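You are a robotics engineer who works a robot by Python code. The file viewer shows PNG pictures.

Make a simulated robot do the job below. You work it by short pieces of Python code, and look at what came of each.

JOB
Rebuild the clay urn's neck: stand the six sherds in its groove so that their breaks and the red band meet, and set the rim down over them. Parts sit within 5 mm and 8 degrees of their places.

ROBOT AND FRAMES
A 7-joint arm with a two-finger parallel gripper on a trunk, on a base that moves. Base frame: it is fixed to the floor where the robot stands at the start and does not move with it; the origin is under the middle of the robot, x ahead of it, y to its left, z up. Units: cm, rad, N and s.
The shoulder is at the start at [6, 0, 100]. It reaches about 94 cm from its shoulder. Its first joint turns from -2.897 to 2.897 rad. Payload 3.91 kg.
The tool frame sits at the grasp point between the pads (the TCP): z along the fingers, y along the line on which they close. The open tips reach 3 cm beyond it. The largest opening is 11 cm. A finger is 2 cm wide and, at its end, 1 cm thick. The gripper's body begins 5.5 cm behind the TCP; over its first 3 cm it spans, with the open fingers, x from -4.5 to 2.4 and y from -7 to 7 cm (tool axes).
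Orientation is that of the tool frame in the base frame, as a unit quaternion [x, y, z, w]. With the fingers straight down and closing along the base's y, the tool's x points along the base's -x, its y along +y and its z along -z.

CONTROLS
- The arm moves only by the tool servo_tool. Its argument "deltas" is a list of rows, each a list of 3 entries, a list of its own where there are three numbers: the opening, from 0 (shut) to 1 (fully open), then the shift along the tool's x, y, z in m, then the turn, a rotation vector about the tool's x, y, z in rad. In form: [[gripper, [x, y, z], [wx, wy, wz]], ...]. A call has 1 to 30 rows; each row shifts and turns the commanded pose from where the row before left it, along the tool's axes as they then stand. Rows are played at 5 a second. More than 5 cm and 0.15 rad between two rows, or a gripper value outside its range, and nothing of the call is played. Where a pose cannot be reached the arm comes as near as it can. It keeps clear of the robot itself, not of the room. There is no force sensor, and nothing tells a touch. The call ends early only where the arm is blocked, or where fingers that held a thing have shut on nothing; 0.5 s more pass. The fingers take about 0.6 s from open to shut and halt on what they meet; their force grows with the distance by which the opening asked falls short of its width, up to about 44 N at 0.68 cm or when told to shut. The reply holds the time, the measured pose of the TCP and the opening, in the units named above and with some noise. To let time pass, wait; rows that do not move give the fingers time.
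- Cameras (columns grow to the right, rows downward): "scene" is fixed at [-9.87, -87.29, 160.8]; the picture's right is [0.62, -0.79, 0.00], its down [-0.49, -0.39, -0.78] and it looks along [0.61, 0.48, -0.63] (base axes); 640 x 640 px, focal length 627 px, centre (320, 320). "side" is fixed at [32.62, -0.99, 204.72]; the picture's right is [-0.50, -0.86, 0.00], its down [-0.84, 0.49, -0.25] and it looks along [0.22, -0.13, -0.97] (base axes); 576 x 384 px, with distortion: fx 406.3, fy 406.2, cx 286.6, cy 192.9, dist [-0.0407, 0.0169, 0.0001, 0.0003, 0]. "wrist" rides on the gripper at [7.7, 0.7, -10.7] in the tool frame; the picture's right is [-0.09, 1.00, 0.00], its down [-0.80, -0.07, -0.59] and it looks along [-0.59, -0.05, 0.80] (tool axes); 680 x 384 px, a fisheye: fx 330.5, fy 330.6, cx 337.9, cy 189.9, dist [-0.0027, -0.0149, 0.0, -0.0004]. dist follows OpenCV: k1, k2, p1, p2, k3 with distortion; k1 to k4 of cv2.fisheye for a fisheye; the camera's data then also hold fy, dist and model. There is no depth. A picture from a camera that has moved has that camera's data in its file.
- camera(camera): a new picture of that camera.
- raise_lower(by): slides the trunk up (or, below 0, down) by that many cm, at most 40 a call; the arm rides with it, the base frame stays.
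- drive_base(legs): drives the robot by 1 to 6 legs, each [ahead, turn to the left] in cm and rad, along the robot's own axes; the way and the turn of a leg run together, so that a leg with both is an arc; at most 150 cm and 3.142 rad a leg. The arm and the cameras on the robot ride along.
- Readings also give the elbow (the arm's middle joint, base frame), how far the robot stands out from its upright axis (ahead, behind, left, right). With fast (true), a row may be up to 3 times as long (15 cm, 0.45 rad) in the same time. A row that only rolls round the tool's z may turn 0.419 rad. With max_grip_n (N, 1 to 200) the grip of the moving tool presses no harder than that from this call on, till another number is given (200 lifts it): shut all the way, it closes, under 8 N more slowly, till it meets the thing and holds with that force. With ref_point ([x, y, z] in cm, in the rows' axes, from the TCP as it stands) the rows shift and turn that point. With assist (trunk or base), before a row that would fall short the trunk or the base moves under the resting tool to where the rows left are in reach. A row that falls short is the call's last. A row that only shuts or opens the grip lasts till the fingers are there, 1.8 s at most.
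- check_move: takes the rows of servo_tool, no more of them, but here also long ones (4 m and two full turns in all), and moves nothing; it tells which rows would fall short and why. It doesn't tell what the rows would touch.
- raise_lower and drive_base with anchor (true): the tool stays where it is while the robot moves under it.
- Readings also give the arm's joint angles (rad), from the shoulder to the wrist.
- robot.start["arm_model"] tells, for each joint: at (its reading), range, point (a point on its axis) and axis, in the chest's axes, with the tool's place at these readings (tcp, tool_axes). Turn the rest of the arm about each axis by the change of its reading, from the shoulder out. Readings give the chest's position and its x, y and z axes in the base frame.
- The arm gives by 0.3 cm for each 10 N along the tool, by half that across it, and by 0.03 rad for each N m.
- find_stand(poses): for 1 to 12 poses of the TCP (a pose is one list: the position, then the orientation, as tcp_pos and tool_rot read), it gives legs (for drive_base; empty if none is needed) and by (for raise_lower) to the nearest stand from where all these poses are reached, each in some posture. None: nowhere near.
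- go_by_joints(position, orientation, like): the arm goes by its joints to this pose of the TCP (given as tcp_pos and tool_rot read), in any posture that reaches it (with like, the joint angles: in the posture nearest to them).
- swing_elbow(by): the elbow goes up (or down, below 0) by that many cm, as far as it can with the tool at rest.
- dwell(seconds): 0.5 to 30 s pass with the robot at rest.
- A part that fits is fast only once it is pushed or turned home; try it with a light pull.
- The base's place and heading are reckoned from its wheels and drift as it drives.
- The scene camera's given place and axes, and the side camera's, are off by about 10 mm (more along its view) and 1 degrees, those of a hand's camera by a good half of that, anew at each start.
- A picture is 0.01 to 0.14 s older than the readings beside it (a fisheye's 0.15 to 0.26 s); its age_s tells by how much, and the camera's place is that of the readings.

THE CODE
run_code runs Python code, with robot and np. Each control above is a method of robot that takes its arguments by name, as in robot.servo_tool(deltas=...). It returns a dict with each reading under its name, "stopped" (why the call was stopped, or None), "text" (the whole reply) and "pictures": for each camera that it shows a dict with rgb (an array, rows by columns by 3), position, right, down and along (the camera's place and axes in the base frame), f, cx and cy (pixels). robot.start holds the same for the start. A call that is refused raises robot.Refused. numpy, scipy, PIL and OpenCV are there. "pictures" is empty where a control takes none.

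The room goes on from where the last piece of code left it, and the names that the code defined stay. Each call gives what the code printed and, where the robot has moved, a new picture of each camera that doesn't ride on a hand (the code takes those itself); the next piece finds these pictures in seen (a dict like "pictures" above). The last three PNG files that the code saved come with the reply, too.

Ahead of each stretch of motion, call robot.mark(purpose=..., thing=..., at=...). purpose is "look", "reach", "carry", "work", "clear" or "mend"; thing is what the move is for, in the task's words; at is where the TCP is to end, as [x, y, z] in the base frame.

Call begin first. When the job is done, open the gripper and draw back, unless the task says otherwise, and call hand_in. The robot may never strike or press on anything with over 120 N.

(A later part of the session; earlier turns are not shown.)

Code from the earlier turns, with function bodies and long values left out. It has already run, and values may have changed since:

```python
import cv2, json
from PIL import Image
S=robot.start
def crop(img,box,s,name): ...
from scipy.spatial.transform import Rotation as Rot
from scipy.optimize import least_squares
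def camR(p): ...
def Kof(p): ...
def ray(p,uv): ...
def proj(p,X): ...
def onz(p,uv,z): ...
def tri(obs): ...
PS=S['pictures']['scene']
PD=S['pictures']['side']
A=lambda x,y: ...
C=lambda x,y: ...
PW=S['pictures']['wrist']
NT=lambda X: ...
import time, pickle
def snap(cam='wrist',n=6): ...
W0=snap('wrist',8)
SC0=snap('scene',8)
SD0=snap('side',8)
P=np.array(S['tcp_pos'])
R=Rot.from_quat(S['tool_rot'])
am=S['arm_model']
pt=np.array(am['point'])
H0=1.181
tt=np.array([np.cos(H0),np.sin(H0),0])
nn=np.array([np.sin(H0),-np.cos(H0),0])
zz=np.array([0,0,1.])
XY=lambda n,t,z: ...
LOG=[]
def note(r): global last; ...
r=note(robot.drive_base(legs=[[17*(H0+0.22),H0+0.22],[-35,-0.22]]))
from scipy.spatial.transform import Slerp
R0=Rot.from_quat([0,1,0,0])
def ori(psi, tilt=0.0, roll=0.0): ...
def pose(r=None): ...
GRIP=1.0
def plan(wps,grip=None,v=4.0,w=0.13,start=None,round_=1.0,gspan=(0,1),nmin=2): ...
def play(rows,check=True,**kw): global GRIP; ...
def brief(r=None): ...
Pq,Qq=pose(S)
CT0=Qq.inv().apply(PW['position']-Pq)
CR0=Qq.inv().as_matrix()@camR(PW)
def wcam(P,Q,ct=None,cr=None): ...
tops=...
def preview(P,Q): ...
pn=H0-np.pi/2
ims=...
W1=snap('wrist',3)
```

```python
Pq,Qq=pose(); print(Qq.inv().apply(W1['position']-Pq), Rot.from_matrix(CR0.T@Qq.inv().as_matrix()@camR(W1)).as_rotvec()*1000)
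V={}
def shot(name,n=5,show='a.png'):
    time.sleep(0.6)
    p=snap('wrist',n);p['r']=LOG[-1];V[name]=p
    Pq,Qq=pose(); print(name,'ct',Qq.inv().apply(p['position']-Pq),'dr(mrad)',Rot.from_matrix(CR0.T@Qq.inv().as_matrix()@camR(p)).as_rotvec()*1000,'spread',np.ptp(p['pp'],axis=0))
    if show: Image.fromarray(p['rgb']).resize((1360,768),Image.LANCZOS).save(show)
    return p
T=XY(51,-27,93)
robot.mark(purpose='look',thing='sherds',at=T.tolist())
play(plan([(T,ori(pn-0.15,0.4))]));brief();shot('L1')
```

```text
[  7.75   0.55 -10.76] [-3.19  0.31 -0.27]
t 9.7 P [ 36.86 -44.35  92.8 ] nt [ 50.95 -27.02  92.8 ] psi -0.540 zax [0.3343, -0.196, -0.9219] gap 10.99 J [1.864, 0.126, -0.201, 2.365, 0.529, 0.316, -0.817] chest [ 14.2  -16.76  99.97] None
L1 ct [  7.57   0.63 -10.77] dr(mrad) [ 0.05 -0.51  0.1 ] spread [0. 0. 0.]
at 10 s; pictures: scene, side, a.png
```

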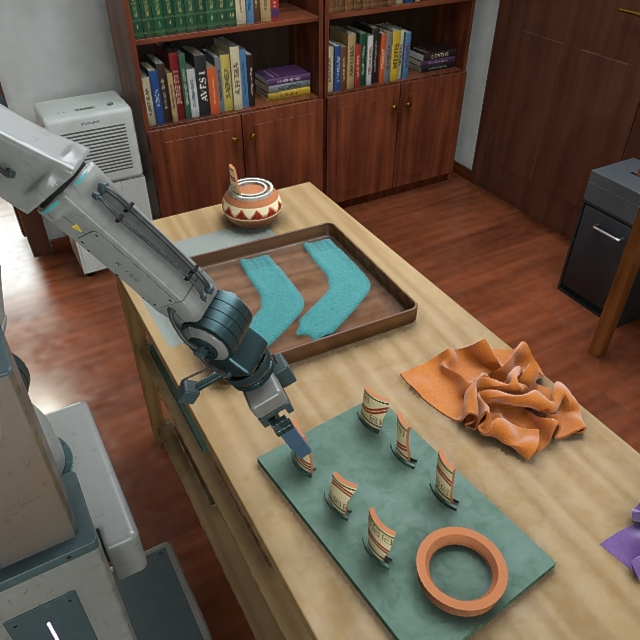

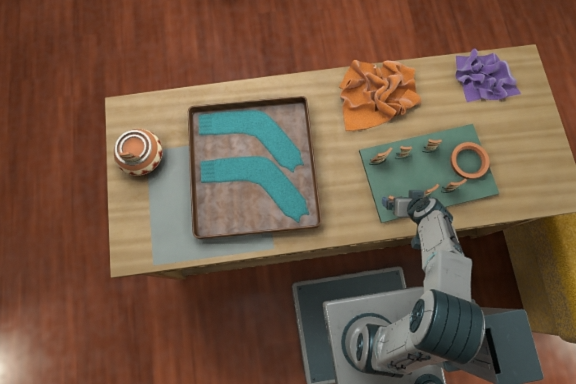

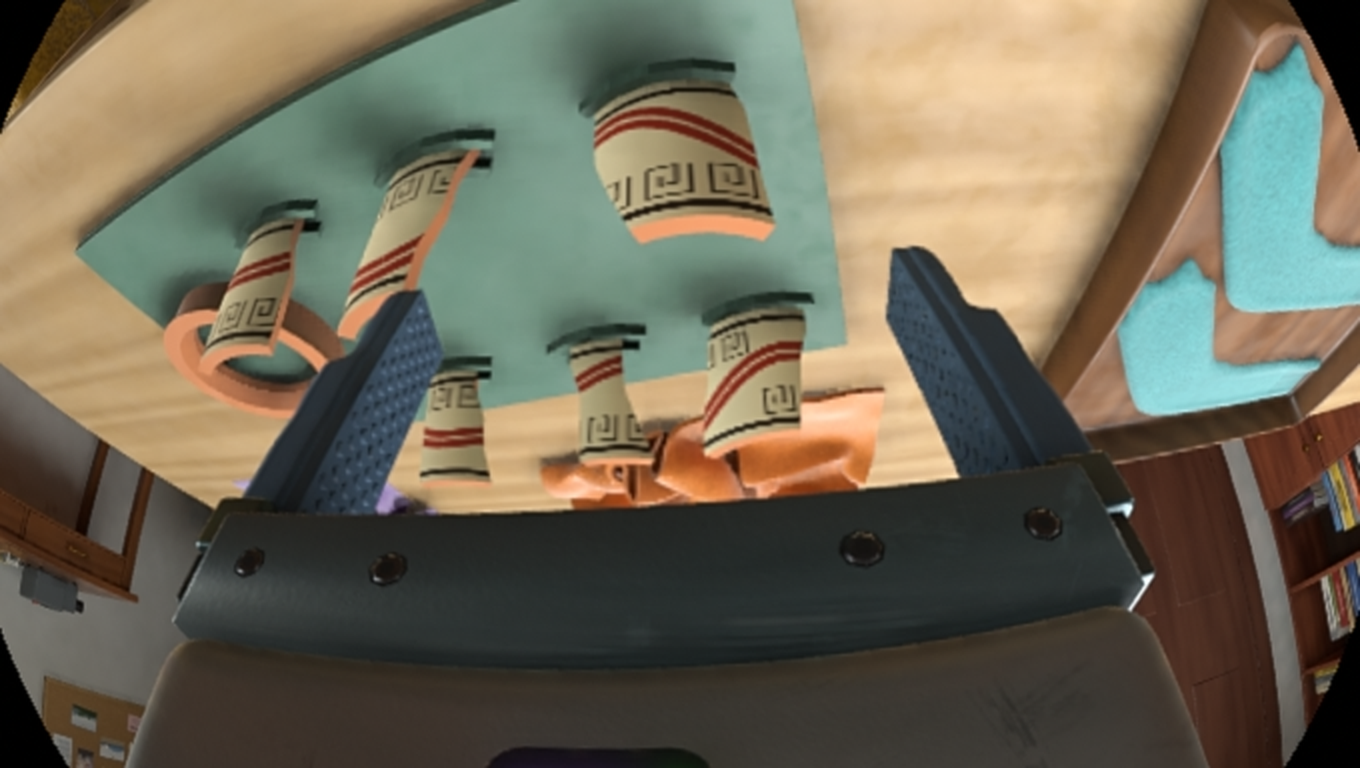

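```python
T=XY(54,-41,92)
robot.mark(purpose='look',thing='sherds',at=T.tolist())
play(plan([(T,ori(pn+0.1,0.4))]));brief();shot('L2')
T=XY(66,-33.5,92)
robot.mark(purpose='look',thing='sherds',at=T.tolist())
play(plan([(T,ori(pn+0.15,0.33))]));brief();shot('L3',show='b.png')
```

```text
t 11.1 P [ 34.65 -58.54  92.21] nt [ 54.3  -40.98  92.21] psi -0.294 zax [0.3766, -0.1071, -0.9202] gap 10.99 J [2.244, 0.387, -0.113, 1.991, 0.651, 0.6, -1.386] chest [ 14.2  -16.74  99.96] None
L2 ct [  7.47   0.76 -10.84] dr(mrad) [ 0.21 -2.93 -3.5 ] spread [0. 0. 0.]
t 12.5 P [ 48.21 -56.15  91.96] nt [ 65.93 -33.62  91.96] psi -0.234 zax [0.312, -0.0826, -0.9465] gap 10.99 J [1.916, 0.52, -0.182, 1.763, 0.475, 0.648, -0.997] chest [ 14.21 -16.77  99.96] None
L3 ct [  7.58   0.59 -10.77] dr(mrad) [-0.62  0.91  2.75] spread [0. 0. 0.]
at 12 s; pictures: scene, side, a.png, b.png
```

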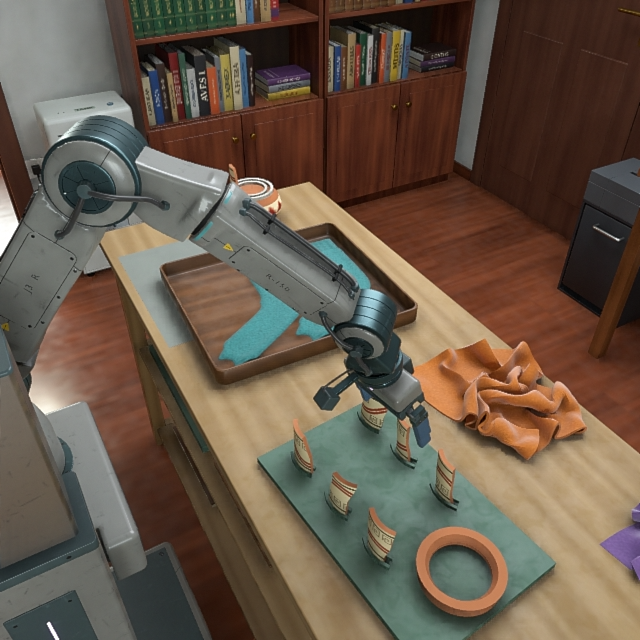

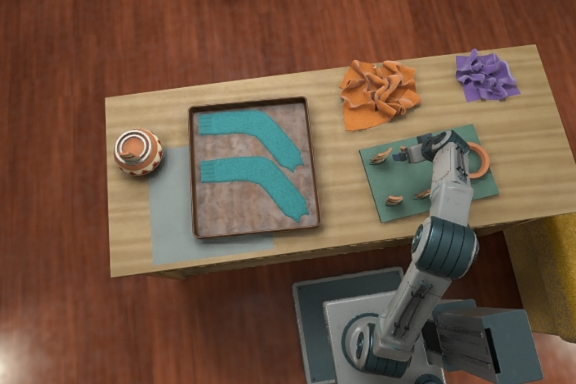

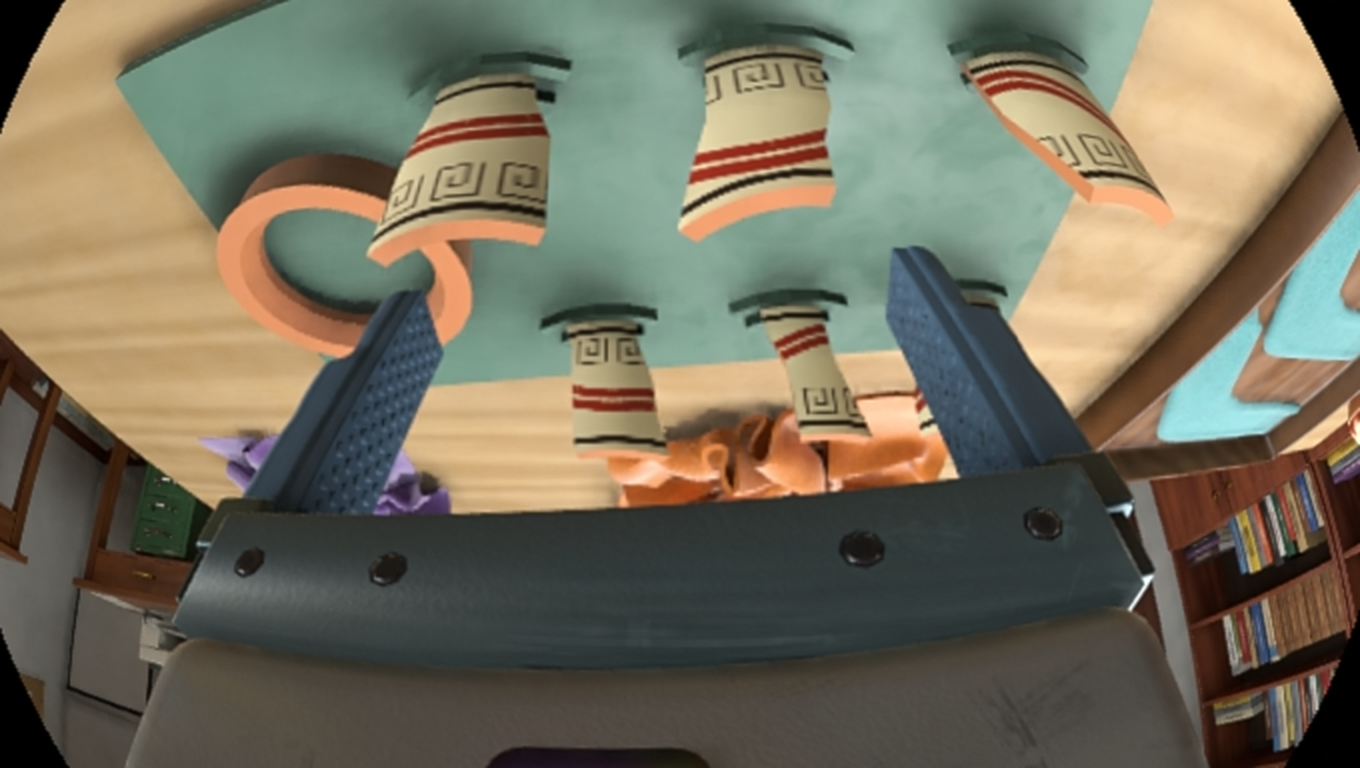

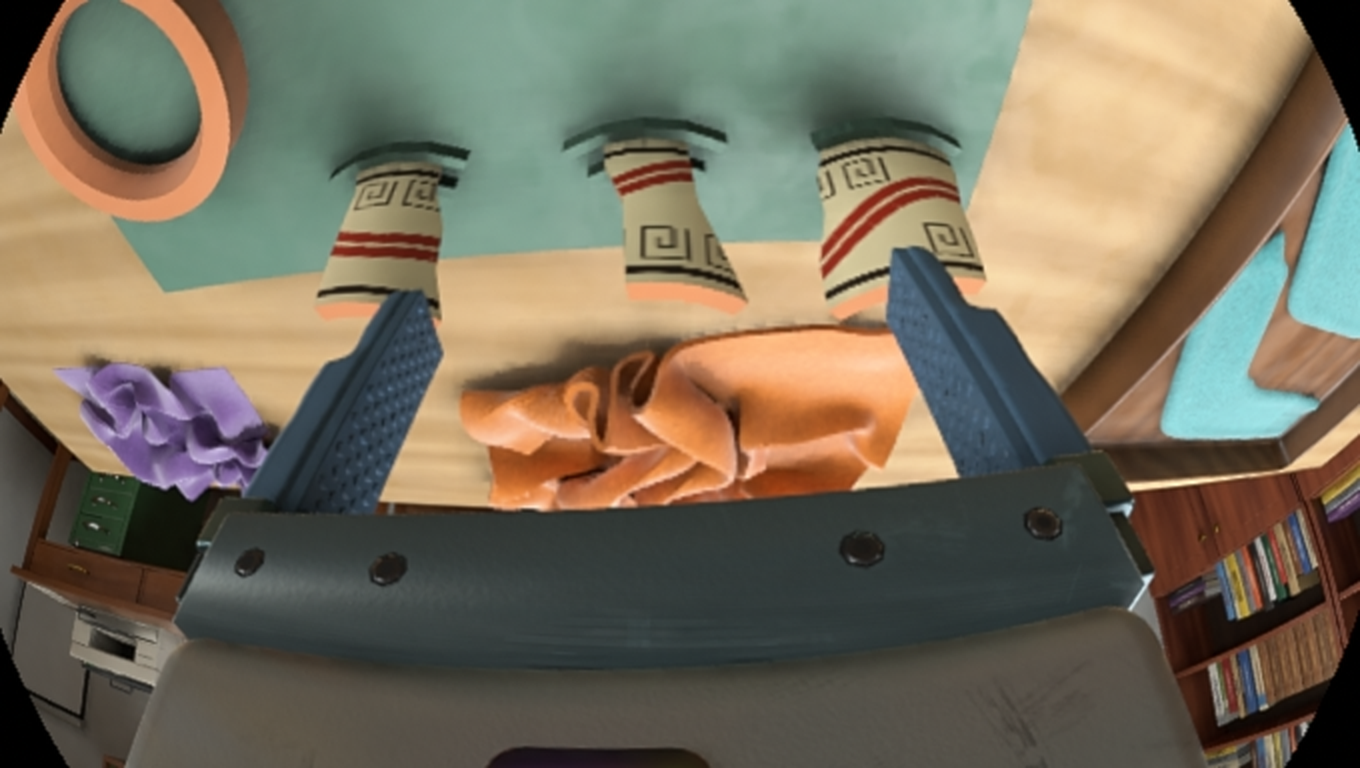

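```python
pickle.dump((V,W0,W1,SC0,SD0),open('v.pkl','wb'))
def zoom(p,box,s,grid=10):
    x0,y0,x1,y1=box; img=p['rgb'] if isinstance(p,dict) else p
    M=np.array([[s,0,-x0*s],[0,s,-y0*s]],float)   # pixel centre (x,y) -> ((x-x0)*s,(y-y0)*s)
    return cv2.warpAffine(img,M,(int((x1-x0)*s),int((y1-y0)*s)),flags=cv2.INTER_CUBIC)
def sv(im,n): Image.fromarray(im).save(n)
sv(zoom(V['L1'],(270,20,400,130),10),'a.png')
sv(zoom(V['L2'],(170,0,440,140),6),'b.png')
sv(zoom(V['L3'],(150,50,500,170),5),'c.png')
```

```text
at 12 s; pictures: a.png, b.png, c.png
```

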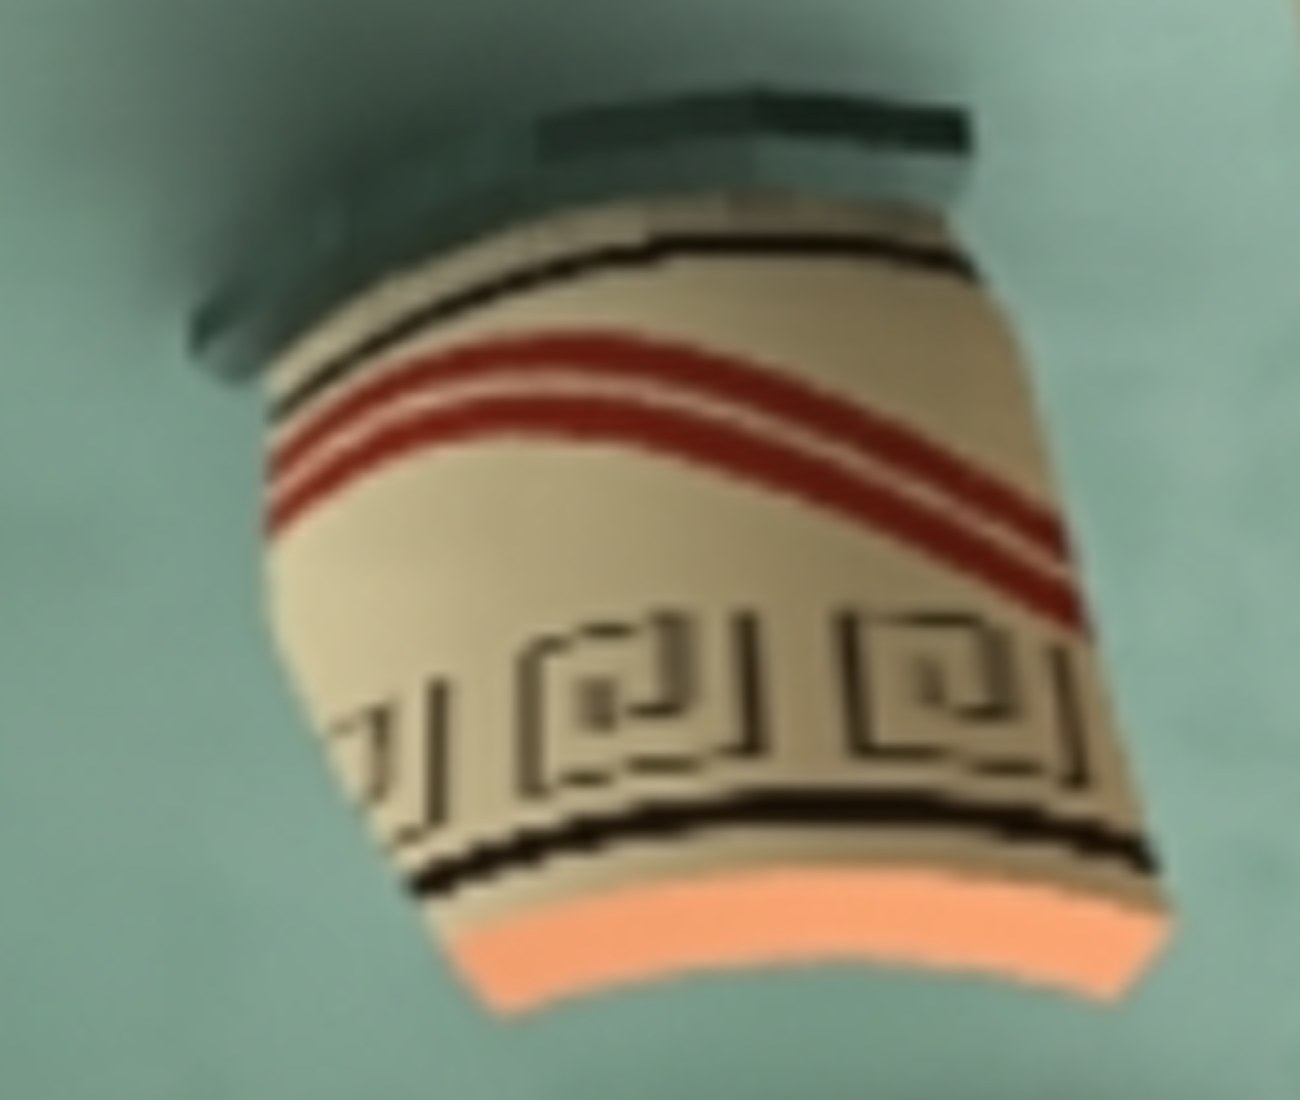

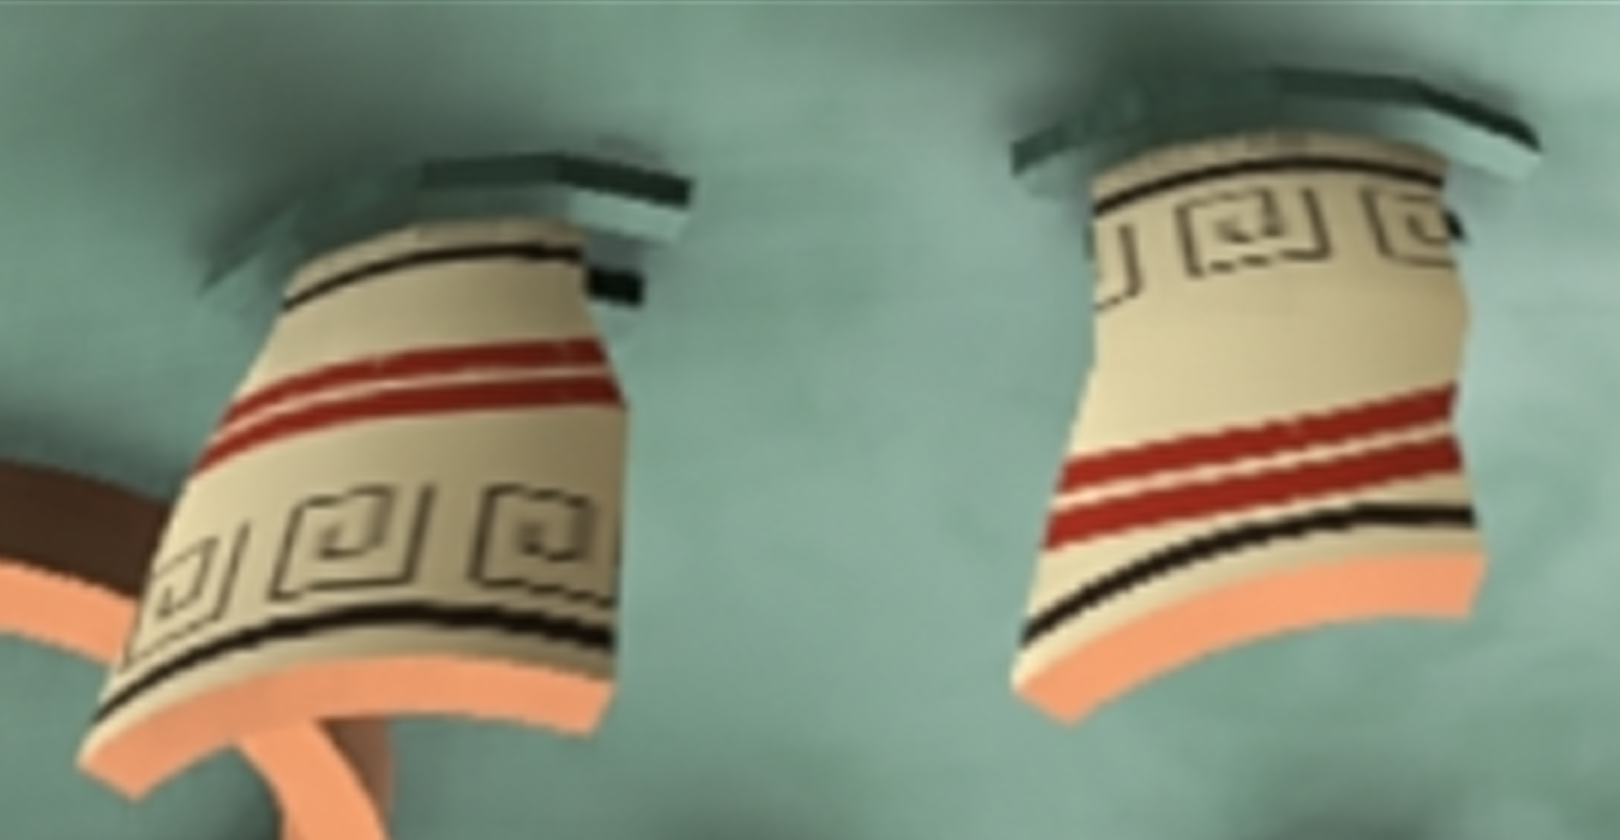

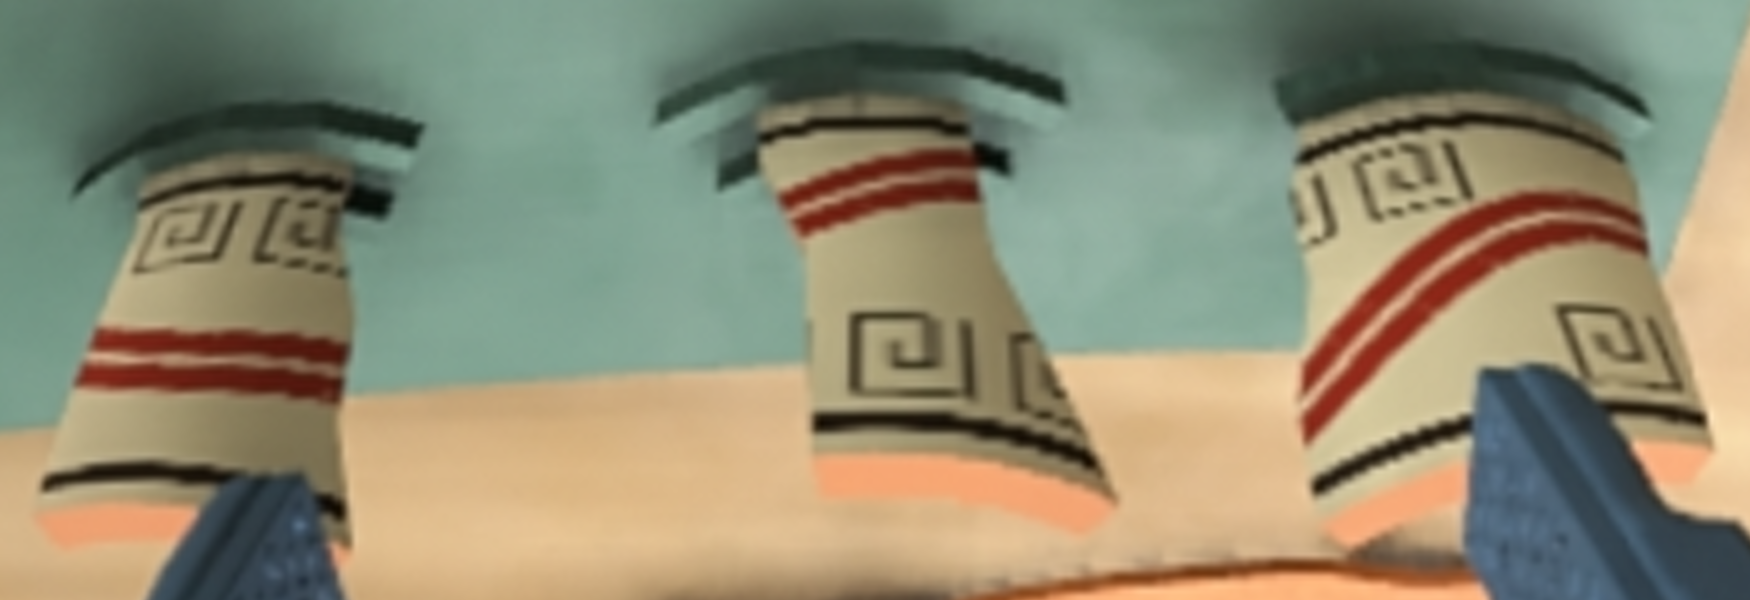

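```python
sv(zoom(V['L1'],(80,55,260,195),8),'a.png')
sv(zoom(V['L1'],(200,135,420,255),7),'b.png')
sv(np.hstack([zoom(V['L2'],(265,135,445,245),6),zoom(V['L2'],(470,10,595,120),6)]),'c.png')
```

```text
at 12 s; pictures: a.png, b.png, c.png
```

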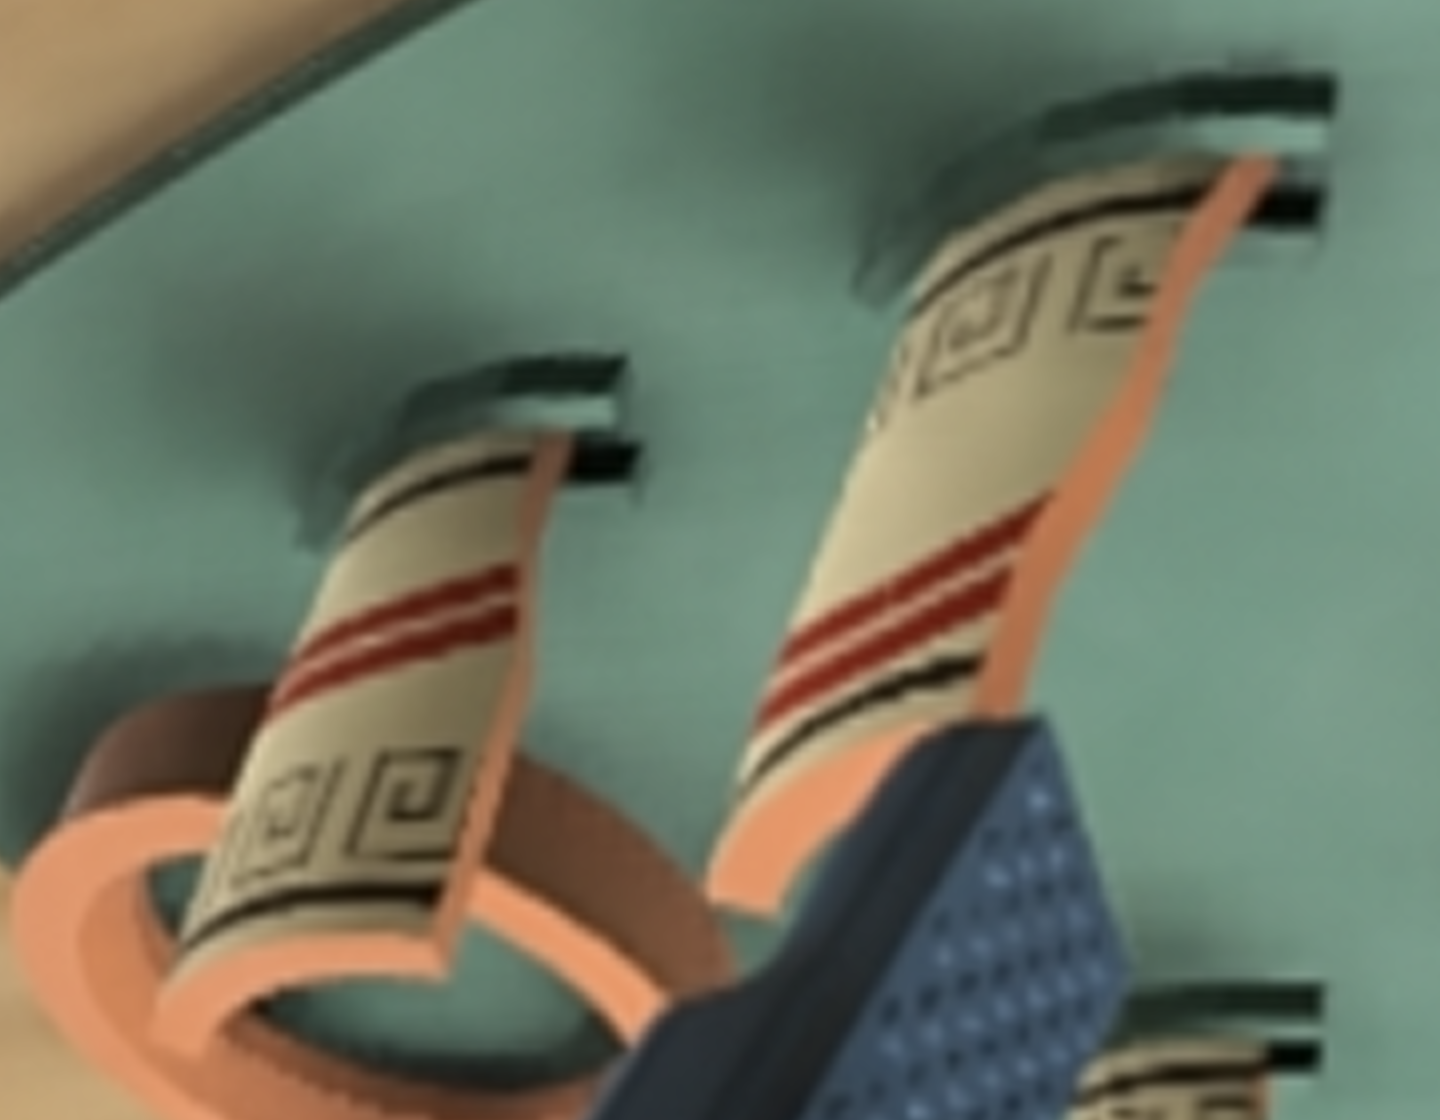

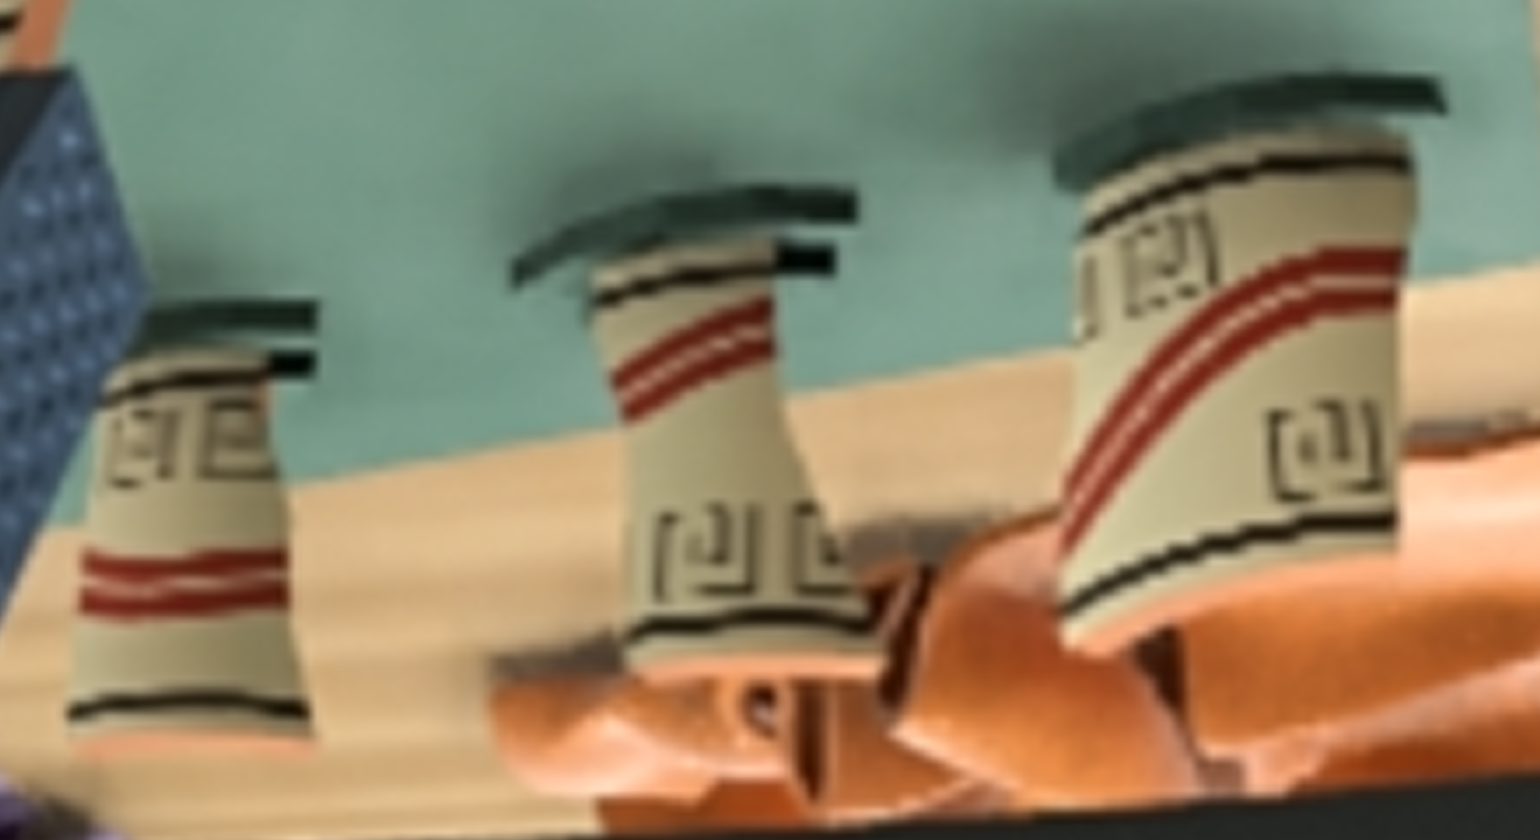

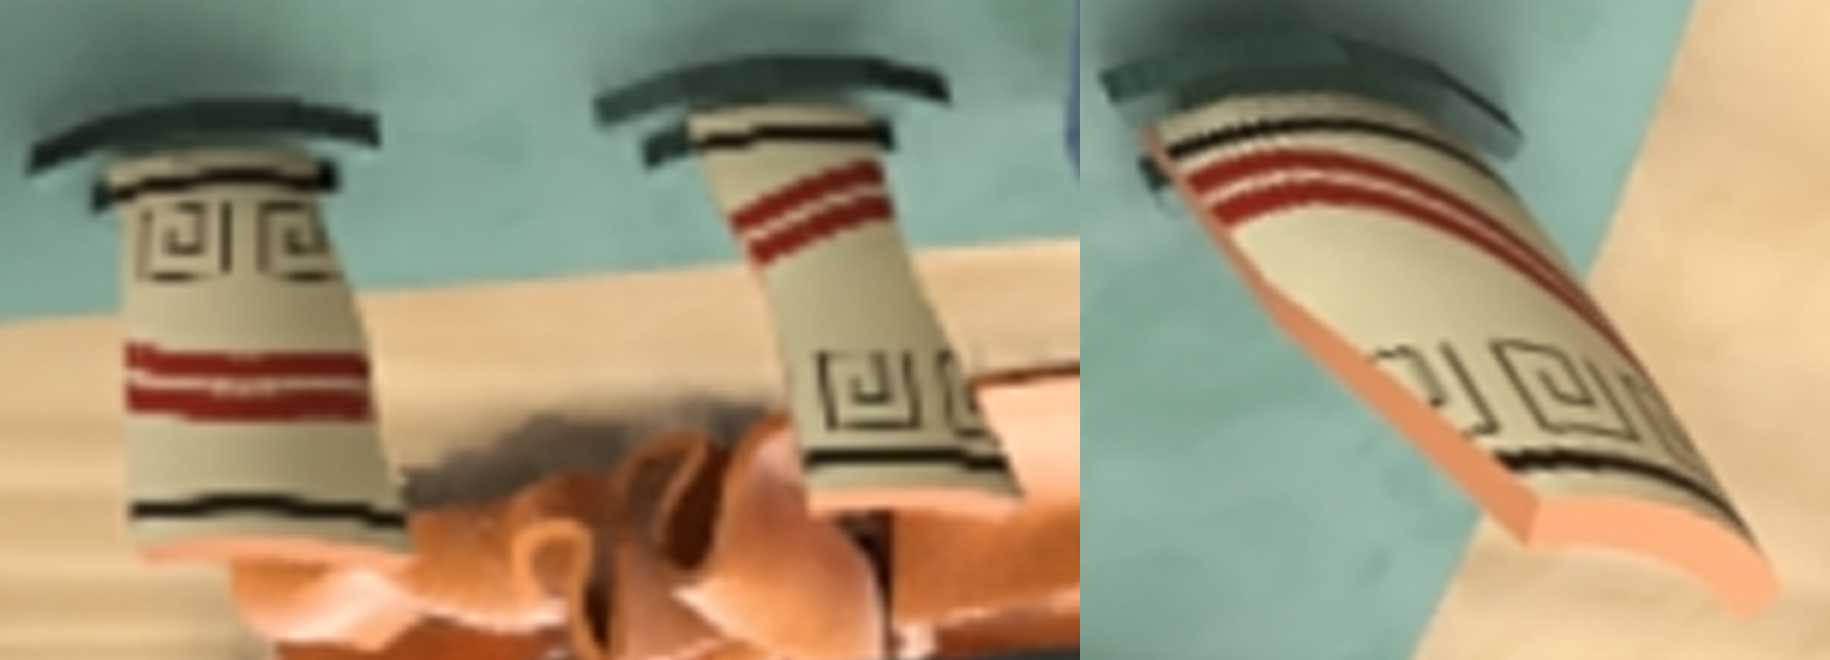

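```python
OB=[]
def add(view,org,s,k,**pts):
    for n,uv in pts.items(): OB.append((view,k,n,(org[0]+uv[0]/s,org[1]+uv[1]/s)))
add('L1',(270,20),10,1,toB=(447,938),tiB=(500,1021),toA=(1177,917),tiA=(1118,1003),ktB=(410,890),ktA=(1156,862),rbB=(266,494),rbA=(1072,578),kbB=(268,412),kbA=(975,272),toM=(820,866),tiM=(820,958),ktM=(820,806),kbM=(660,250))
add('L2',(170,0),6,3,toB=(76,764),tiB=(134,801),toA=(616,684),tiA=(594,737),ktB=(94,720),ktA=(615,641),rbB=(214,440),rbA=(612,370),kbB=(283,305),kbA=(584,257),toM=(380,656),tiM=(380,712),ktM=(380,612),kbM=(440,253))
add('L2',(170,0),6,2,toB=(1011,688),tiB=(1072,726),toA=(1487,556),tiA=(1470,617),ktB=(1021,641),ktA=(1475,516),rbB=(1057,502),rbA=(1451,426),kbB=(1094,211),kbA=(1444,181),toM=(1250,571),tiM=(1280,625),ktM=(1250,531),kbM=(1280,164))
add('L3',(150,50),5,6,toB=(35,514),tiB=(62,550),ktB=(42,485),ktA=(347,517),rbB=(86,358),rbA=(345,372),kbB=(139,205),kbA=(348,183),toM=(150,502),ktM=(160,472),kbM=(250,182))
add('L3',(150,50),5,5,toB=(813,456),tiB=(823,499),toA=(1119,503),tiA=(1088,537),ktB=(812,423),ktA=(1097,465),rbB=(790,214),rbA=(977,174),kbB=(758,135),kbA=(969,129),toM=(960,458),tiM=(960,501),ktM=(960,424),kbM=(865,122))
add('L3',(150,50),5,4,toB=(1318,520),tiB=(1347,551),toA=(1714,447),tiA=(1688,483),ktB=(1313,490),ktA=(1706,417),rbB=(1303,408),rbA=(1644,226),kbB=(1298,159),kbA=(1624,155),kbM=(1460,120),ktM=(1440,431))
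add('L1',(80,55),8,3,toA=(432,934),tiA=(447,977),tiB=(200,1056),ktA=(443,894),rbA=(517,597),kbA=(532,463),ktM=(320,894),kbM=(440,482),toM=(320,936))
add('L1',(80,55),8,2,toB=(703,897),tiB=(776,914),ktA=(984,661),rbA=(1024,551),kbA=(1208,196),ktM=(860,700),kbM=(1060,222))
add('L1',(200,135),7,6,toB=(66,742),toA=(318,740),ktB=(69,714),ktA=(309,713),rbB=(80,580),rbA=(287,579),kbB=(100,402),kbA=(265,376),ktM=(190,702))
add('L1',(200,135),7,5,toB=(627,669),toA=(886,658),ktB=(627,636),ktA=(872,623),rbB=(619,400),rbA=(773,329),kbB=(592,301),kbA=(774,267),ktM=(750,620))
add('L1',(200,135),7,4,toB=(1060,648),toA=(1398,553),ktB=(1061,615),ktA=(1396,521),rbB=(1062,533),rbA=(1402,281),kbB=(1081,233),kbA=(1411,162),ktM=(1230,542),kbM=(1240,171))
add('L2',(265,135),6,6,toB=(131,545),toA=(413,553),ktB=(131,512),ktA=(405,519),rbB=(126,376),rbA=(369,386),kbB=(112,191),kbA=(318,182),ktM=(260,504))
add('L2',(265,135),6,5,toB=(808,494),toA=(1025,499),ktB=(804,462),ktA=(1008,464),rbB=(741,244),rbA=(884,188),kbB=(696,143),kbA=(872,134),ktM=(900,456))
add('L2',(470-180,10),6,1,toB=(1540,496),tiB=(1528,546),toA=(1785,591),tiA=(1742,620),ktB=(1500,460),rbB=(1205,204),kbB=(1170,152),toM=(1660,499),tiM=(1640,549),ktM=(1620,463),kbM=(1330,125))
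add('sc',(275,375),6,4,toA=(534,79),tiA=(555,68),toB=(688,160),tiB=(690,142),ktB=(683,176),kbB=(634,316),rbB=(672,208))
add('sc',(275,375),6,5,toA=(733,225),tiA=(757,221),toB=(794,323),tiB=(810,309),kbB=(798,503),rbB=(789,446))
add('sc',(275,375),6,6,toA=(979,449),tiA=(1003,443),toB=(1068,577),tiB=(1084,561),kbB=(1051,750),rbB=(1058,657))
add('sc',(275,375),6,1,toA=(107,266),tiA=(136,263),toB=(166,380),tiB=(183,364),kbB=(216,574))
add('sc',(275,375),6,2,toA=(343,588),tiA=(368,577),toB=(492,677),tiB=(498,656),rbB=(462,724),kbB=(424,824))
add('sc',(275,375),6,3,toA=(564,797),tiA=(592,793),toB=(722,967),tiB=(729,943),rbB=(681,1066))
CT=np.array([7.62,0.6,-10.77])  # as the pictures' data imply
def fixcam(p,d):
    q=dict(p);M=camR(p); U,_,Vt=np.linalg.svd(M);M=U@Vt
    q['position']=np.array(p['position'])+M@np.array(d[:3]);M=M@Rot.from_rotvec(d[3:]).as_matrix()
    q['right'],q['down'],q['along']=M.T;return q
class Par:
    def __init__(s): s.x=[];s.i={};s.sg=[];s.mu=[]
    def add(s,n,v,sg=1e3,mu=None):
        v=np.atleast_1d(np.array(v,float));s.i[n]=slice(len(s.x),len(s.x)+len(v));s.x+=list(v);s.sg+=list(np.broadcast_to(sg,v.shape));s.mu+=list(v if mu is None else np.broadcast_to(mu,v.shape))
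    def d(s,x): return {n:x[i] for n,i in s.i.items()}
    def solve(s,f,loss='soft_l1',**kw):
        mu=np.array(s.mu);sg=np.array(s.sg)
        def g(x):
            r=f(s.d(x))
            if loss: r=np.sign(r)*np.sqrt(2*(np.sqrt(1+r*r)-1)) if loss=='soft_l1' else np.sign(r)*np.sqrt(4*np.log1p(r*r/4))
            return np.r_[r,(x-mu)/sg]
        o=least_squares(g,np.array(s.x),method='lm',**kw);s.x=list(o.x)
        s.sd=s.d(np.sqrt(np.diag(np.linalg.pinv(o.jac.T@o.jac))));return s.d(o.x)
pa=Par();pa.add('he',np.zeros(6),[.4,.4,.5,.008,.008,.008]);pa.add('sc',np.zeros(6),[1.5,1.5,2,.02,.02,.02])
for v in('L1','L2','L3'): pa.add(v,np.zeros(6),[.03]*3+[.001]*3)
pa.add('g',[5.0,4.3,85,84.5,78.5,0.],[1,1,3,3,3,.1])
for k in range(1,7): pa.add(('c',k),(tops[k-1]+4.6*nn)[:2]);pa.add(('tl',k),[0,0],0.01)
def key(v,k,n):
    return ('th',k,n[-1],'t' if n[0]=='t' else n[:2]) if n[-1]!='M' else ('th',k,v,n)
for v,k,n,uv in OB:
    if key(v,k,n) not in pa.i: pa.add(key(v,k,n),pn+np.pi+{'A':-.45,'B':.45,'M':0}[n[-1]],2)
    if n[:2]=='rb' and ('z',k,n) not in pa.i: pa.add(('z',k,n),81)
def res(d):
    cams={v:fixcam(fixcam(V[v],d['he']),d[v]) for v in('L1','L2','L3')};cams['sc']=fixcam(SC0,d['sc'])
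    Ro,Ri,zt,zkt,zkb,fl=d['g'];out=np.zeros((len(OB),2));X=[]
    for v,k,n,uv in OB:
        z={'to':zt,'ti':zt,'kt':zkt,'kb':zkb}.get(n[:2]) or d[('z',k,n)][0]
        r=(Ri if n[:2]=='ti' else Ro)+fl*(z-zt);th=d[key(v,k,n)][0];c=d[('c',k)]+d[('tl',k)]*(z-zt)
        X.append([c[0]+r*np.cos(th),c[1]+r*np.sin(th),z])
    X=np.array(X)
    for v in cams: m=VM==v;out[m]=proj(cams[v],X[m])-UV[m]
    return out.ravel()/0.35
VM=np.array([o[0] for o in OB]);UV=np.array([o[3] for o in OB])
t0=time.time();D=pa.solve(res);e=res(D)*.35;print(time.time()-t0,np.sqrt((e**2).mean()))
np.set_printoptions(precision=3)
for n in ['he','sc','g','L1','L2','L3']+[('c',k) for k in range(1,7)]+[('tl',k) for k in range(1,7)]: print(n,D[n],pa.sd[n])
for o,ee in zip(OB,e.reshape(-1,2)):
    if np.abs(ee).max()>0.9: print(o,ee)
for k in range(1,7):
    for s in 'AB': print(k,s,[round(np.degrees(D[('th',k,s,n)][0]),1) for n in('kb','rb','kt','t')],'band z',D[('z',k,'rb'+s)]-D['g'][2])
```

```text
4.928328990936279 0.5893892421924775
he [ 0.723 -0.737 -0.198  0.007  0.025 -0.021] [0.233 0.312 0.341 0.001 0.003 0.002]
sc [ 2.087 -0.647 -0.829 -0.006 -0.026 -0.008] [0.454 0.441 0.593 0.003 0.004 0.003]
g [ 5.217  4.508 86.122 85.595 79.631 -0.008] [0.07  0.069 0.378 0.378 0.373 0.005]
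L1 [ 0.037  0.112 -0.069 -0.004  0.007 -0.013] [0.029 0.026 0.028 0.001 0.001 0.001]
L2 [ 0.003 -0.002  0.028  0.002 -0.005  0.01 ] [0.028 0.025 0.028 0.001 0.001 0.001]
L3 [-0.035 -0.113  0.04   0.002 -0.001  0.003] [0.028 0.025 0.028 0.001 0.001 0.001]
('c', 1) [ 43.67  -46.173] [0.207 0.211]
('c', 2) [ 41.065 -55.428] [0.224 0.216]
('c', 3) [ 38.443 -64.86 ] [0.242 0.232]
('c', 4) [ 57.797 -49.186] [0.192 0.188]
('c', 5) [ 55.47  -58.066] [0.202 0.202]
('c', 6) [ 52.979 -67.344] [0.223 0.22 ]
('tl', 1) [-0.007  0.022] [0.006 0.007]
('tl', 2) [0.004 0.011] [0.005 0.007]
('tl', 3) [0.007 0.004] [0.005 0.007]
('tl', 4) [-0.005  0.007] [0.005 0.006]
('tl', 5) [0.008 0.004] [0.005 0.007]
('tl', 6) [0.008 0.004] [0.006 0.008]
('L1', 1, 'toB', (314.7, 113.8)) [-1.594 -0.046]
('L1', 1, 'tiB', (320.0, 122.1)) [-1.035 -0.99 ]
('L1', 1, 'tiA', (381.8, 120.3)) [-0.087 -1.112]
('L1', 1, 'ktB', (311.0, 109.0)) [-1.129 -0.273]
('L1', 1, 'ktA', (385.6, 106.2)) [ 0.111 -1.181]
('L1', 1, 'kbA', (367.5, 47.2)) [ 0.086 -0.917]
('L2', 3, 'tiA', (269.0, 122.83333333333333)) [-0.247 -1.082]
('L2', 2, 'toM', (378.33333333333337, 95.16666666666667)) [0.087 1.078]
('L3', 6, 'ktA', (219.4, 153.4)) [ 0.082 -1.644]
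('L3', 6, 'kbM', (200.0, 86.4)) [-0.02 -1.15]
('L3', 5, 'tiA', (367.6, 157.4)) [-1.018 -0.163]
('L3', 4, 'rbA', (478.8, 95.2)) [0.002 1.477]
('L1', 3, 'toA', (134.0, 171.75)) [0.201 2.282]
('L1', 3, 'tiA', (135.875, 177.125)) [0.496 1.577]
('L1', 3, 'tiB', (105.0, 187.0)) [0.939 2.415]
('L1', 3, 'ktA', (135.375, 166.75)) [-0.033  1.761]
('L1', 3, 'kbA', (146.5, 112.875)) [-0.329  1.272]
('L1', 3, 'ktM', (120.0, 166.75)) [0.043 1.752]
('L1', 3, 'kbM', (135.0, 115.25)) [0.125 1.139]
('L1', 3, 'toM', (120.0, 172.0)) [0.028 1.677]
('L1', 2, 'toB', (167.875, 167.125)) [0.059 1.425]
('L1', 2, 'tiB', (177.0, 169.25)) [-0.446  1.636]
('L1', 2, 'ktA', (203.0, 137.625)) [-1.277  1.344]
('L1', 2, 'rbA', (208.0, 123.875)) [-1.643  0.126]
('L1', 2, 'kbA', (231.0, 79.5)) [-1.169 -0.342]
('L1', 6, 'toB', (209.42857142857142, 241.0)) [1.307 1.054]
('L1', 6, 'ktB', (209.85714285714286, 237.0)) [1.139 0.825]
('L1', 6, 'ktA', (244.14285714285714, 236.85714285714286)) [1.005 0.023]
('L1', 6, 'rbB', (211.42857142857142, 217.85714285714286)) [1.351 1.31 ]
('L1', 6, 'rbA', (241.0, 217.71428571428572)) [1.308 0.425]
('L1', 6, 'kbB', (214.28571428571428, 192.42857142857144)) [0.728 1.05 ]
('L1', 6, 'kbA', (237.85714285714286, 188.71428571428572)) [1.043 0.308]
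('L1', 4, 'ktA', (399.42857142857144, 209.42857142857144)) [ 0.346 -1.002]
('L1', 4, 'rbA', (400.2857142857143, 175.14285714285714)) [-0.163 -1.268]
('L1', 4, 'kbA', (401.57142857142856, 158.14285714285714)) [ 0.418 -1.667]
('L1', 4, 'kbM', (377.1428571428571, 159.42857142857142)) [-0.077 -1.096]
('L2', 6, 'ktB', (286.8333333333333, 220.33333333333331)) [-0.943 -0.202]
('L2', 5, 'ktB', (399.0, 212.0)) [-0.974 -0.387]
('L2', 1, 'toB', (546.6666666666667, 92.66666666666667)) [0.68  0.993]
('L2', 1, 'tiB', (544.6666666666666, 101.0)) [0.037 0.947]
('L2', 1, 'tiA', (580.3333333333333, 113.33333333333333)) [-0.659  0.903]
('L2', 1, 'ktB', (540.0, 86.66666666666667)) [0.537 1.224]
('L2', 1, 'kbB', (485.0, 35.33333333333333)) [0.508 1.093]
('L2', 1, 'toM', (566.6666666666667, 93.16666666666667)) [-0.081  1.618]
('L2', 1, 'tiM', (563.3333333333333, 101.5)) [-0.092  1.619]
('L2', 1, 'ktM', (560.0, 87.16666666666667)) [-0.06   1.079]
('L2', 1, 'kbM', (511.66666666666663, 30.833333333333332)) [-0.014  1.518]
('sc', 4, 'tiA', (367.5, 386.3333333333333)) [0.219 0.943]
('sc', 6, 'tiA', (442.16666666666663, 448.8333333333333)) [0.722 0.903]
('sc', 1, 'kbB', (311.0, 470.6666666666667)) [ 0.34  -0.998]
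1 A [np.float64(130.6), np.float64(127.6), np.float64(124.9), np.float64(124.4)] band z [-2.964]
1 B [np.float64(190.5), np.float64(190.4), np.float64(175.3), np.float64(172.9)] band z [-5.496]
2 A [np.float64(145.4), np.float64(155.5), np.float64(156.1), np.float64(156.4)] band z [-1.869]
2 B [np.float64(189.3), np.float64(198.8), np.float64(205.2), np.float64(206.7)] band z [-2.014]
3 A [np.float64(143.8), np.float64(138.1), np.float64(133.5), np.float64(132.9)] band z [-4.529]
3 B [np.float64(184.6), np.float64(189.8), np.float64(197.0), np.float64(197.9)] band z [-4.341]
4 A [np.float64(139.2), np.float64(144.6), np.float64(150.1), np.float64(150.6)] band z [-4.335]
4 B [np.float64(197.4), np.float64(207.3), np.float64(209.1), np.float64(209.7)] band z [-1.809]
5 A [np.float64(147.4), np.float64(147.0), np.float64(131.6), np.float64(128.8)] band z [-5.394]
5 B [np.float64(180.4), np.float64(174.5), np.float64(170.2), np.float64(170.1)] band z [-4.493]
6 A [np.float64(143.0), np.float64(134.1), np.float64(128.2), np.float64(126.8)] band z [-2.745]
6 B [np.float64(181.7), np.float64(177.7), np.float64(176.1), np.float64(175.6)] band z [-2.914]
at 12 s; pictures: none, as the robot has not moved
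```

```python
def setsg(pa,n,sg):
    s=np.array(pa.sg);s[pa.i[n]]=sg;pa.sg=list(s)
for v in('L1','L2','L3'): setsg(pa,v,[.15]*3+[.008]*3)
D=pa.solve(res);e=res(D)*.35;print(np.sqrt((e**2).mean()))
for n in ['he','sc','g','L1','L2','L3']+[('tl',k) for k in range(1,7)]: print(n,D[n],pa.sd[n])
for o,ee in zip(OB,e.reshape(-1,2)):
    if np.abs(ee).max()>0.9: print(o[:3],ee)
for v in V: print(v,{k:V[v][k] for k in('position','right','down','along','f','cx','cy','age_s')})
```

```text
0.3008200764284518
he [ 0.271 -0.113  0.06   0.002  0.008 -0.004] [0.354 0.367 0.434 0.004 0.006 0.005]
sc [ 0.342  0.179 -1.255  0.004  0.004  0.002] [0.643 0.482 0.991 0.003 0.006 0.005]
g [ 5.192  4.477 86.491 85.964 79.982 -0.003] [0.077 0.073 0.415 0.416 0.433 0.005]
L1 [ 0.055  0.299 -0.047 -0.     0.021 -0.023] [0.128 0.102 0.118 0.004 0.005 0.004]
L2 [ 0.059 -0.208 -0.005  0.001 -0.004  0.011] [0.115 0.097 0.102 0.004 0.004 0.004]
L3 [-0.077 -0.107  0.058  0.002 -0.009  0.009] [0.114 0.107 0.115 0.005 0.005 0.004]
('tl', 1) [-0.001  0.013] [0.005 0.006]
('tl', 2) [-0.001  0.005] [0.005 0.007]
('tl', 3) [0.001 0.002] [0.005 0.007]
('tl', 4) [-0.002  0.003] [0.005 0.006]
('tl', 5) [0.007 0.001] [0.005 0.007]
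('tl', 6) [0.003 0.001] [0.005 0.008]
('L2', 2, 'toM') [0.088 1.09 ]
('L3', 6, 'ktA') [ 0.056 -1.265]
('L3', 5, 'tiA') [-1.047 -0.2  ]
('sc', 6, 'tiA') [0.899 0.923]
('sc', 1, 'toB') [-1.045  0.001]
L1 {'position': array([ 27.6 , -38.11,  99.8 ]), 'right': array([0.58 , 0.814, 0.037]), 'down': array([ 0.399, -0.324,  0.858]), 'along': array([ 0.71 , -0.483, -0.512]), 'f': 330.5, 'cx': 337.9, 'cy': 189.9, 'age_s': 0.261}
L2 {'position': array([ 24.21, -54.66,  99.27]), 'right': array([0.364, 0.931, 0.036]), 'down': array([ 0.463, -0.215,  0.86 ]), 'along': array([ 0.808, -0.297, -0.509]), 'f': 330.5, 'cx': 337.9, 'cy': 189.9, 'age_s': 0.255}
L3 {'position': array([ 38.01, -53.02,  99.7 ]), 'right': array([0.315, 0.949, 0.024]), 'down': array([ 0.534, -0.198,  0.822]), 'along': array([ 0.784, -0.246, -0.569]), 'f': 330.5, 'cx': 337.9, 'cy': 189.9, 'age_s': 0.25}
at 12 s; pictures: none, as the robot has not moved
```

```python
a=snap('wrist',3)
r=note(robot.dwell(seconds=0.5));brief()
b=snap('wrist',5);b['r']=LOG[-1]
g=lambda p:cv2.cvtColor(p['img'],cv2.COLOR_RGB2GRAY)[40:140,270:400].astype(np.float64)
win=cv2.createHanningWindow((130,100),cv2.CV_64F)
print(cv2.phaseCorrelate(g(V['L3']),g(a),win),cv2.phaseCorrelate(g(V['L3']),g(b),win))
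for p in (V['L3'],a,b): print(p['position'],np.round(p['right'],4).tolist(),np.round(p['along'],4).tolist(),p['age_s'])
sv(np.vstack([np.clip(128+2*(a['img']-V['L3']['img']),0,255),np.clip(128+2*(b['img']-V['L3']['img']),0,255)]).astype(np.uint8),'a.png')
V['L4']=b
```

```text
t 13.0 P [ 48.2  -56.19  91.94] nt [ 65.937 -33.659  91.94 ] psi -0.233 zax [0.3126, -0.0784, -0.9466] gap 10.99 J [1.92, 0.522, -0.18, 1.763, 0.476, 0.648, -1.0] chest [ 14.213 -16.756  99.96 ] None
((0.5192959790253013, -0.001357927414652238), 0.9964368583787416) ((-1.6264680529998117, -2.742405472566567), 1.0045266690500576)
[ 38.01 -53.02  99.7 ] [0.3151, 0.9488, 0.0236] [0.7843, -0.2463, -0.5694] 0.25
[ 38.01 -53.02  99.7 ] [0.3151, 0.9488, 0.0236] [0.7843, -0.2463, -0.5694] 0.25
[ 37.99 -53.06  99.68] [0.3144, 0.949, 0.0244] [0.785, -0.2455, -0.5688] 0.257
at 13 s; pictures: scene, side, a.png
```

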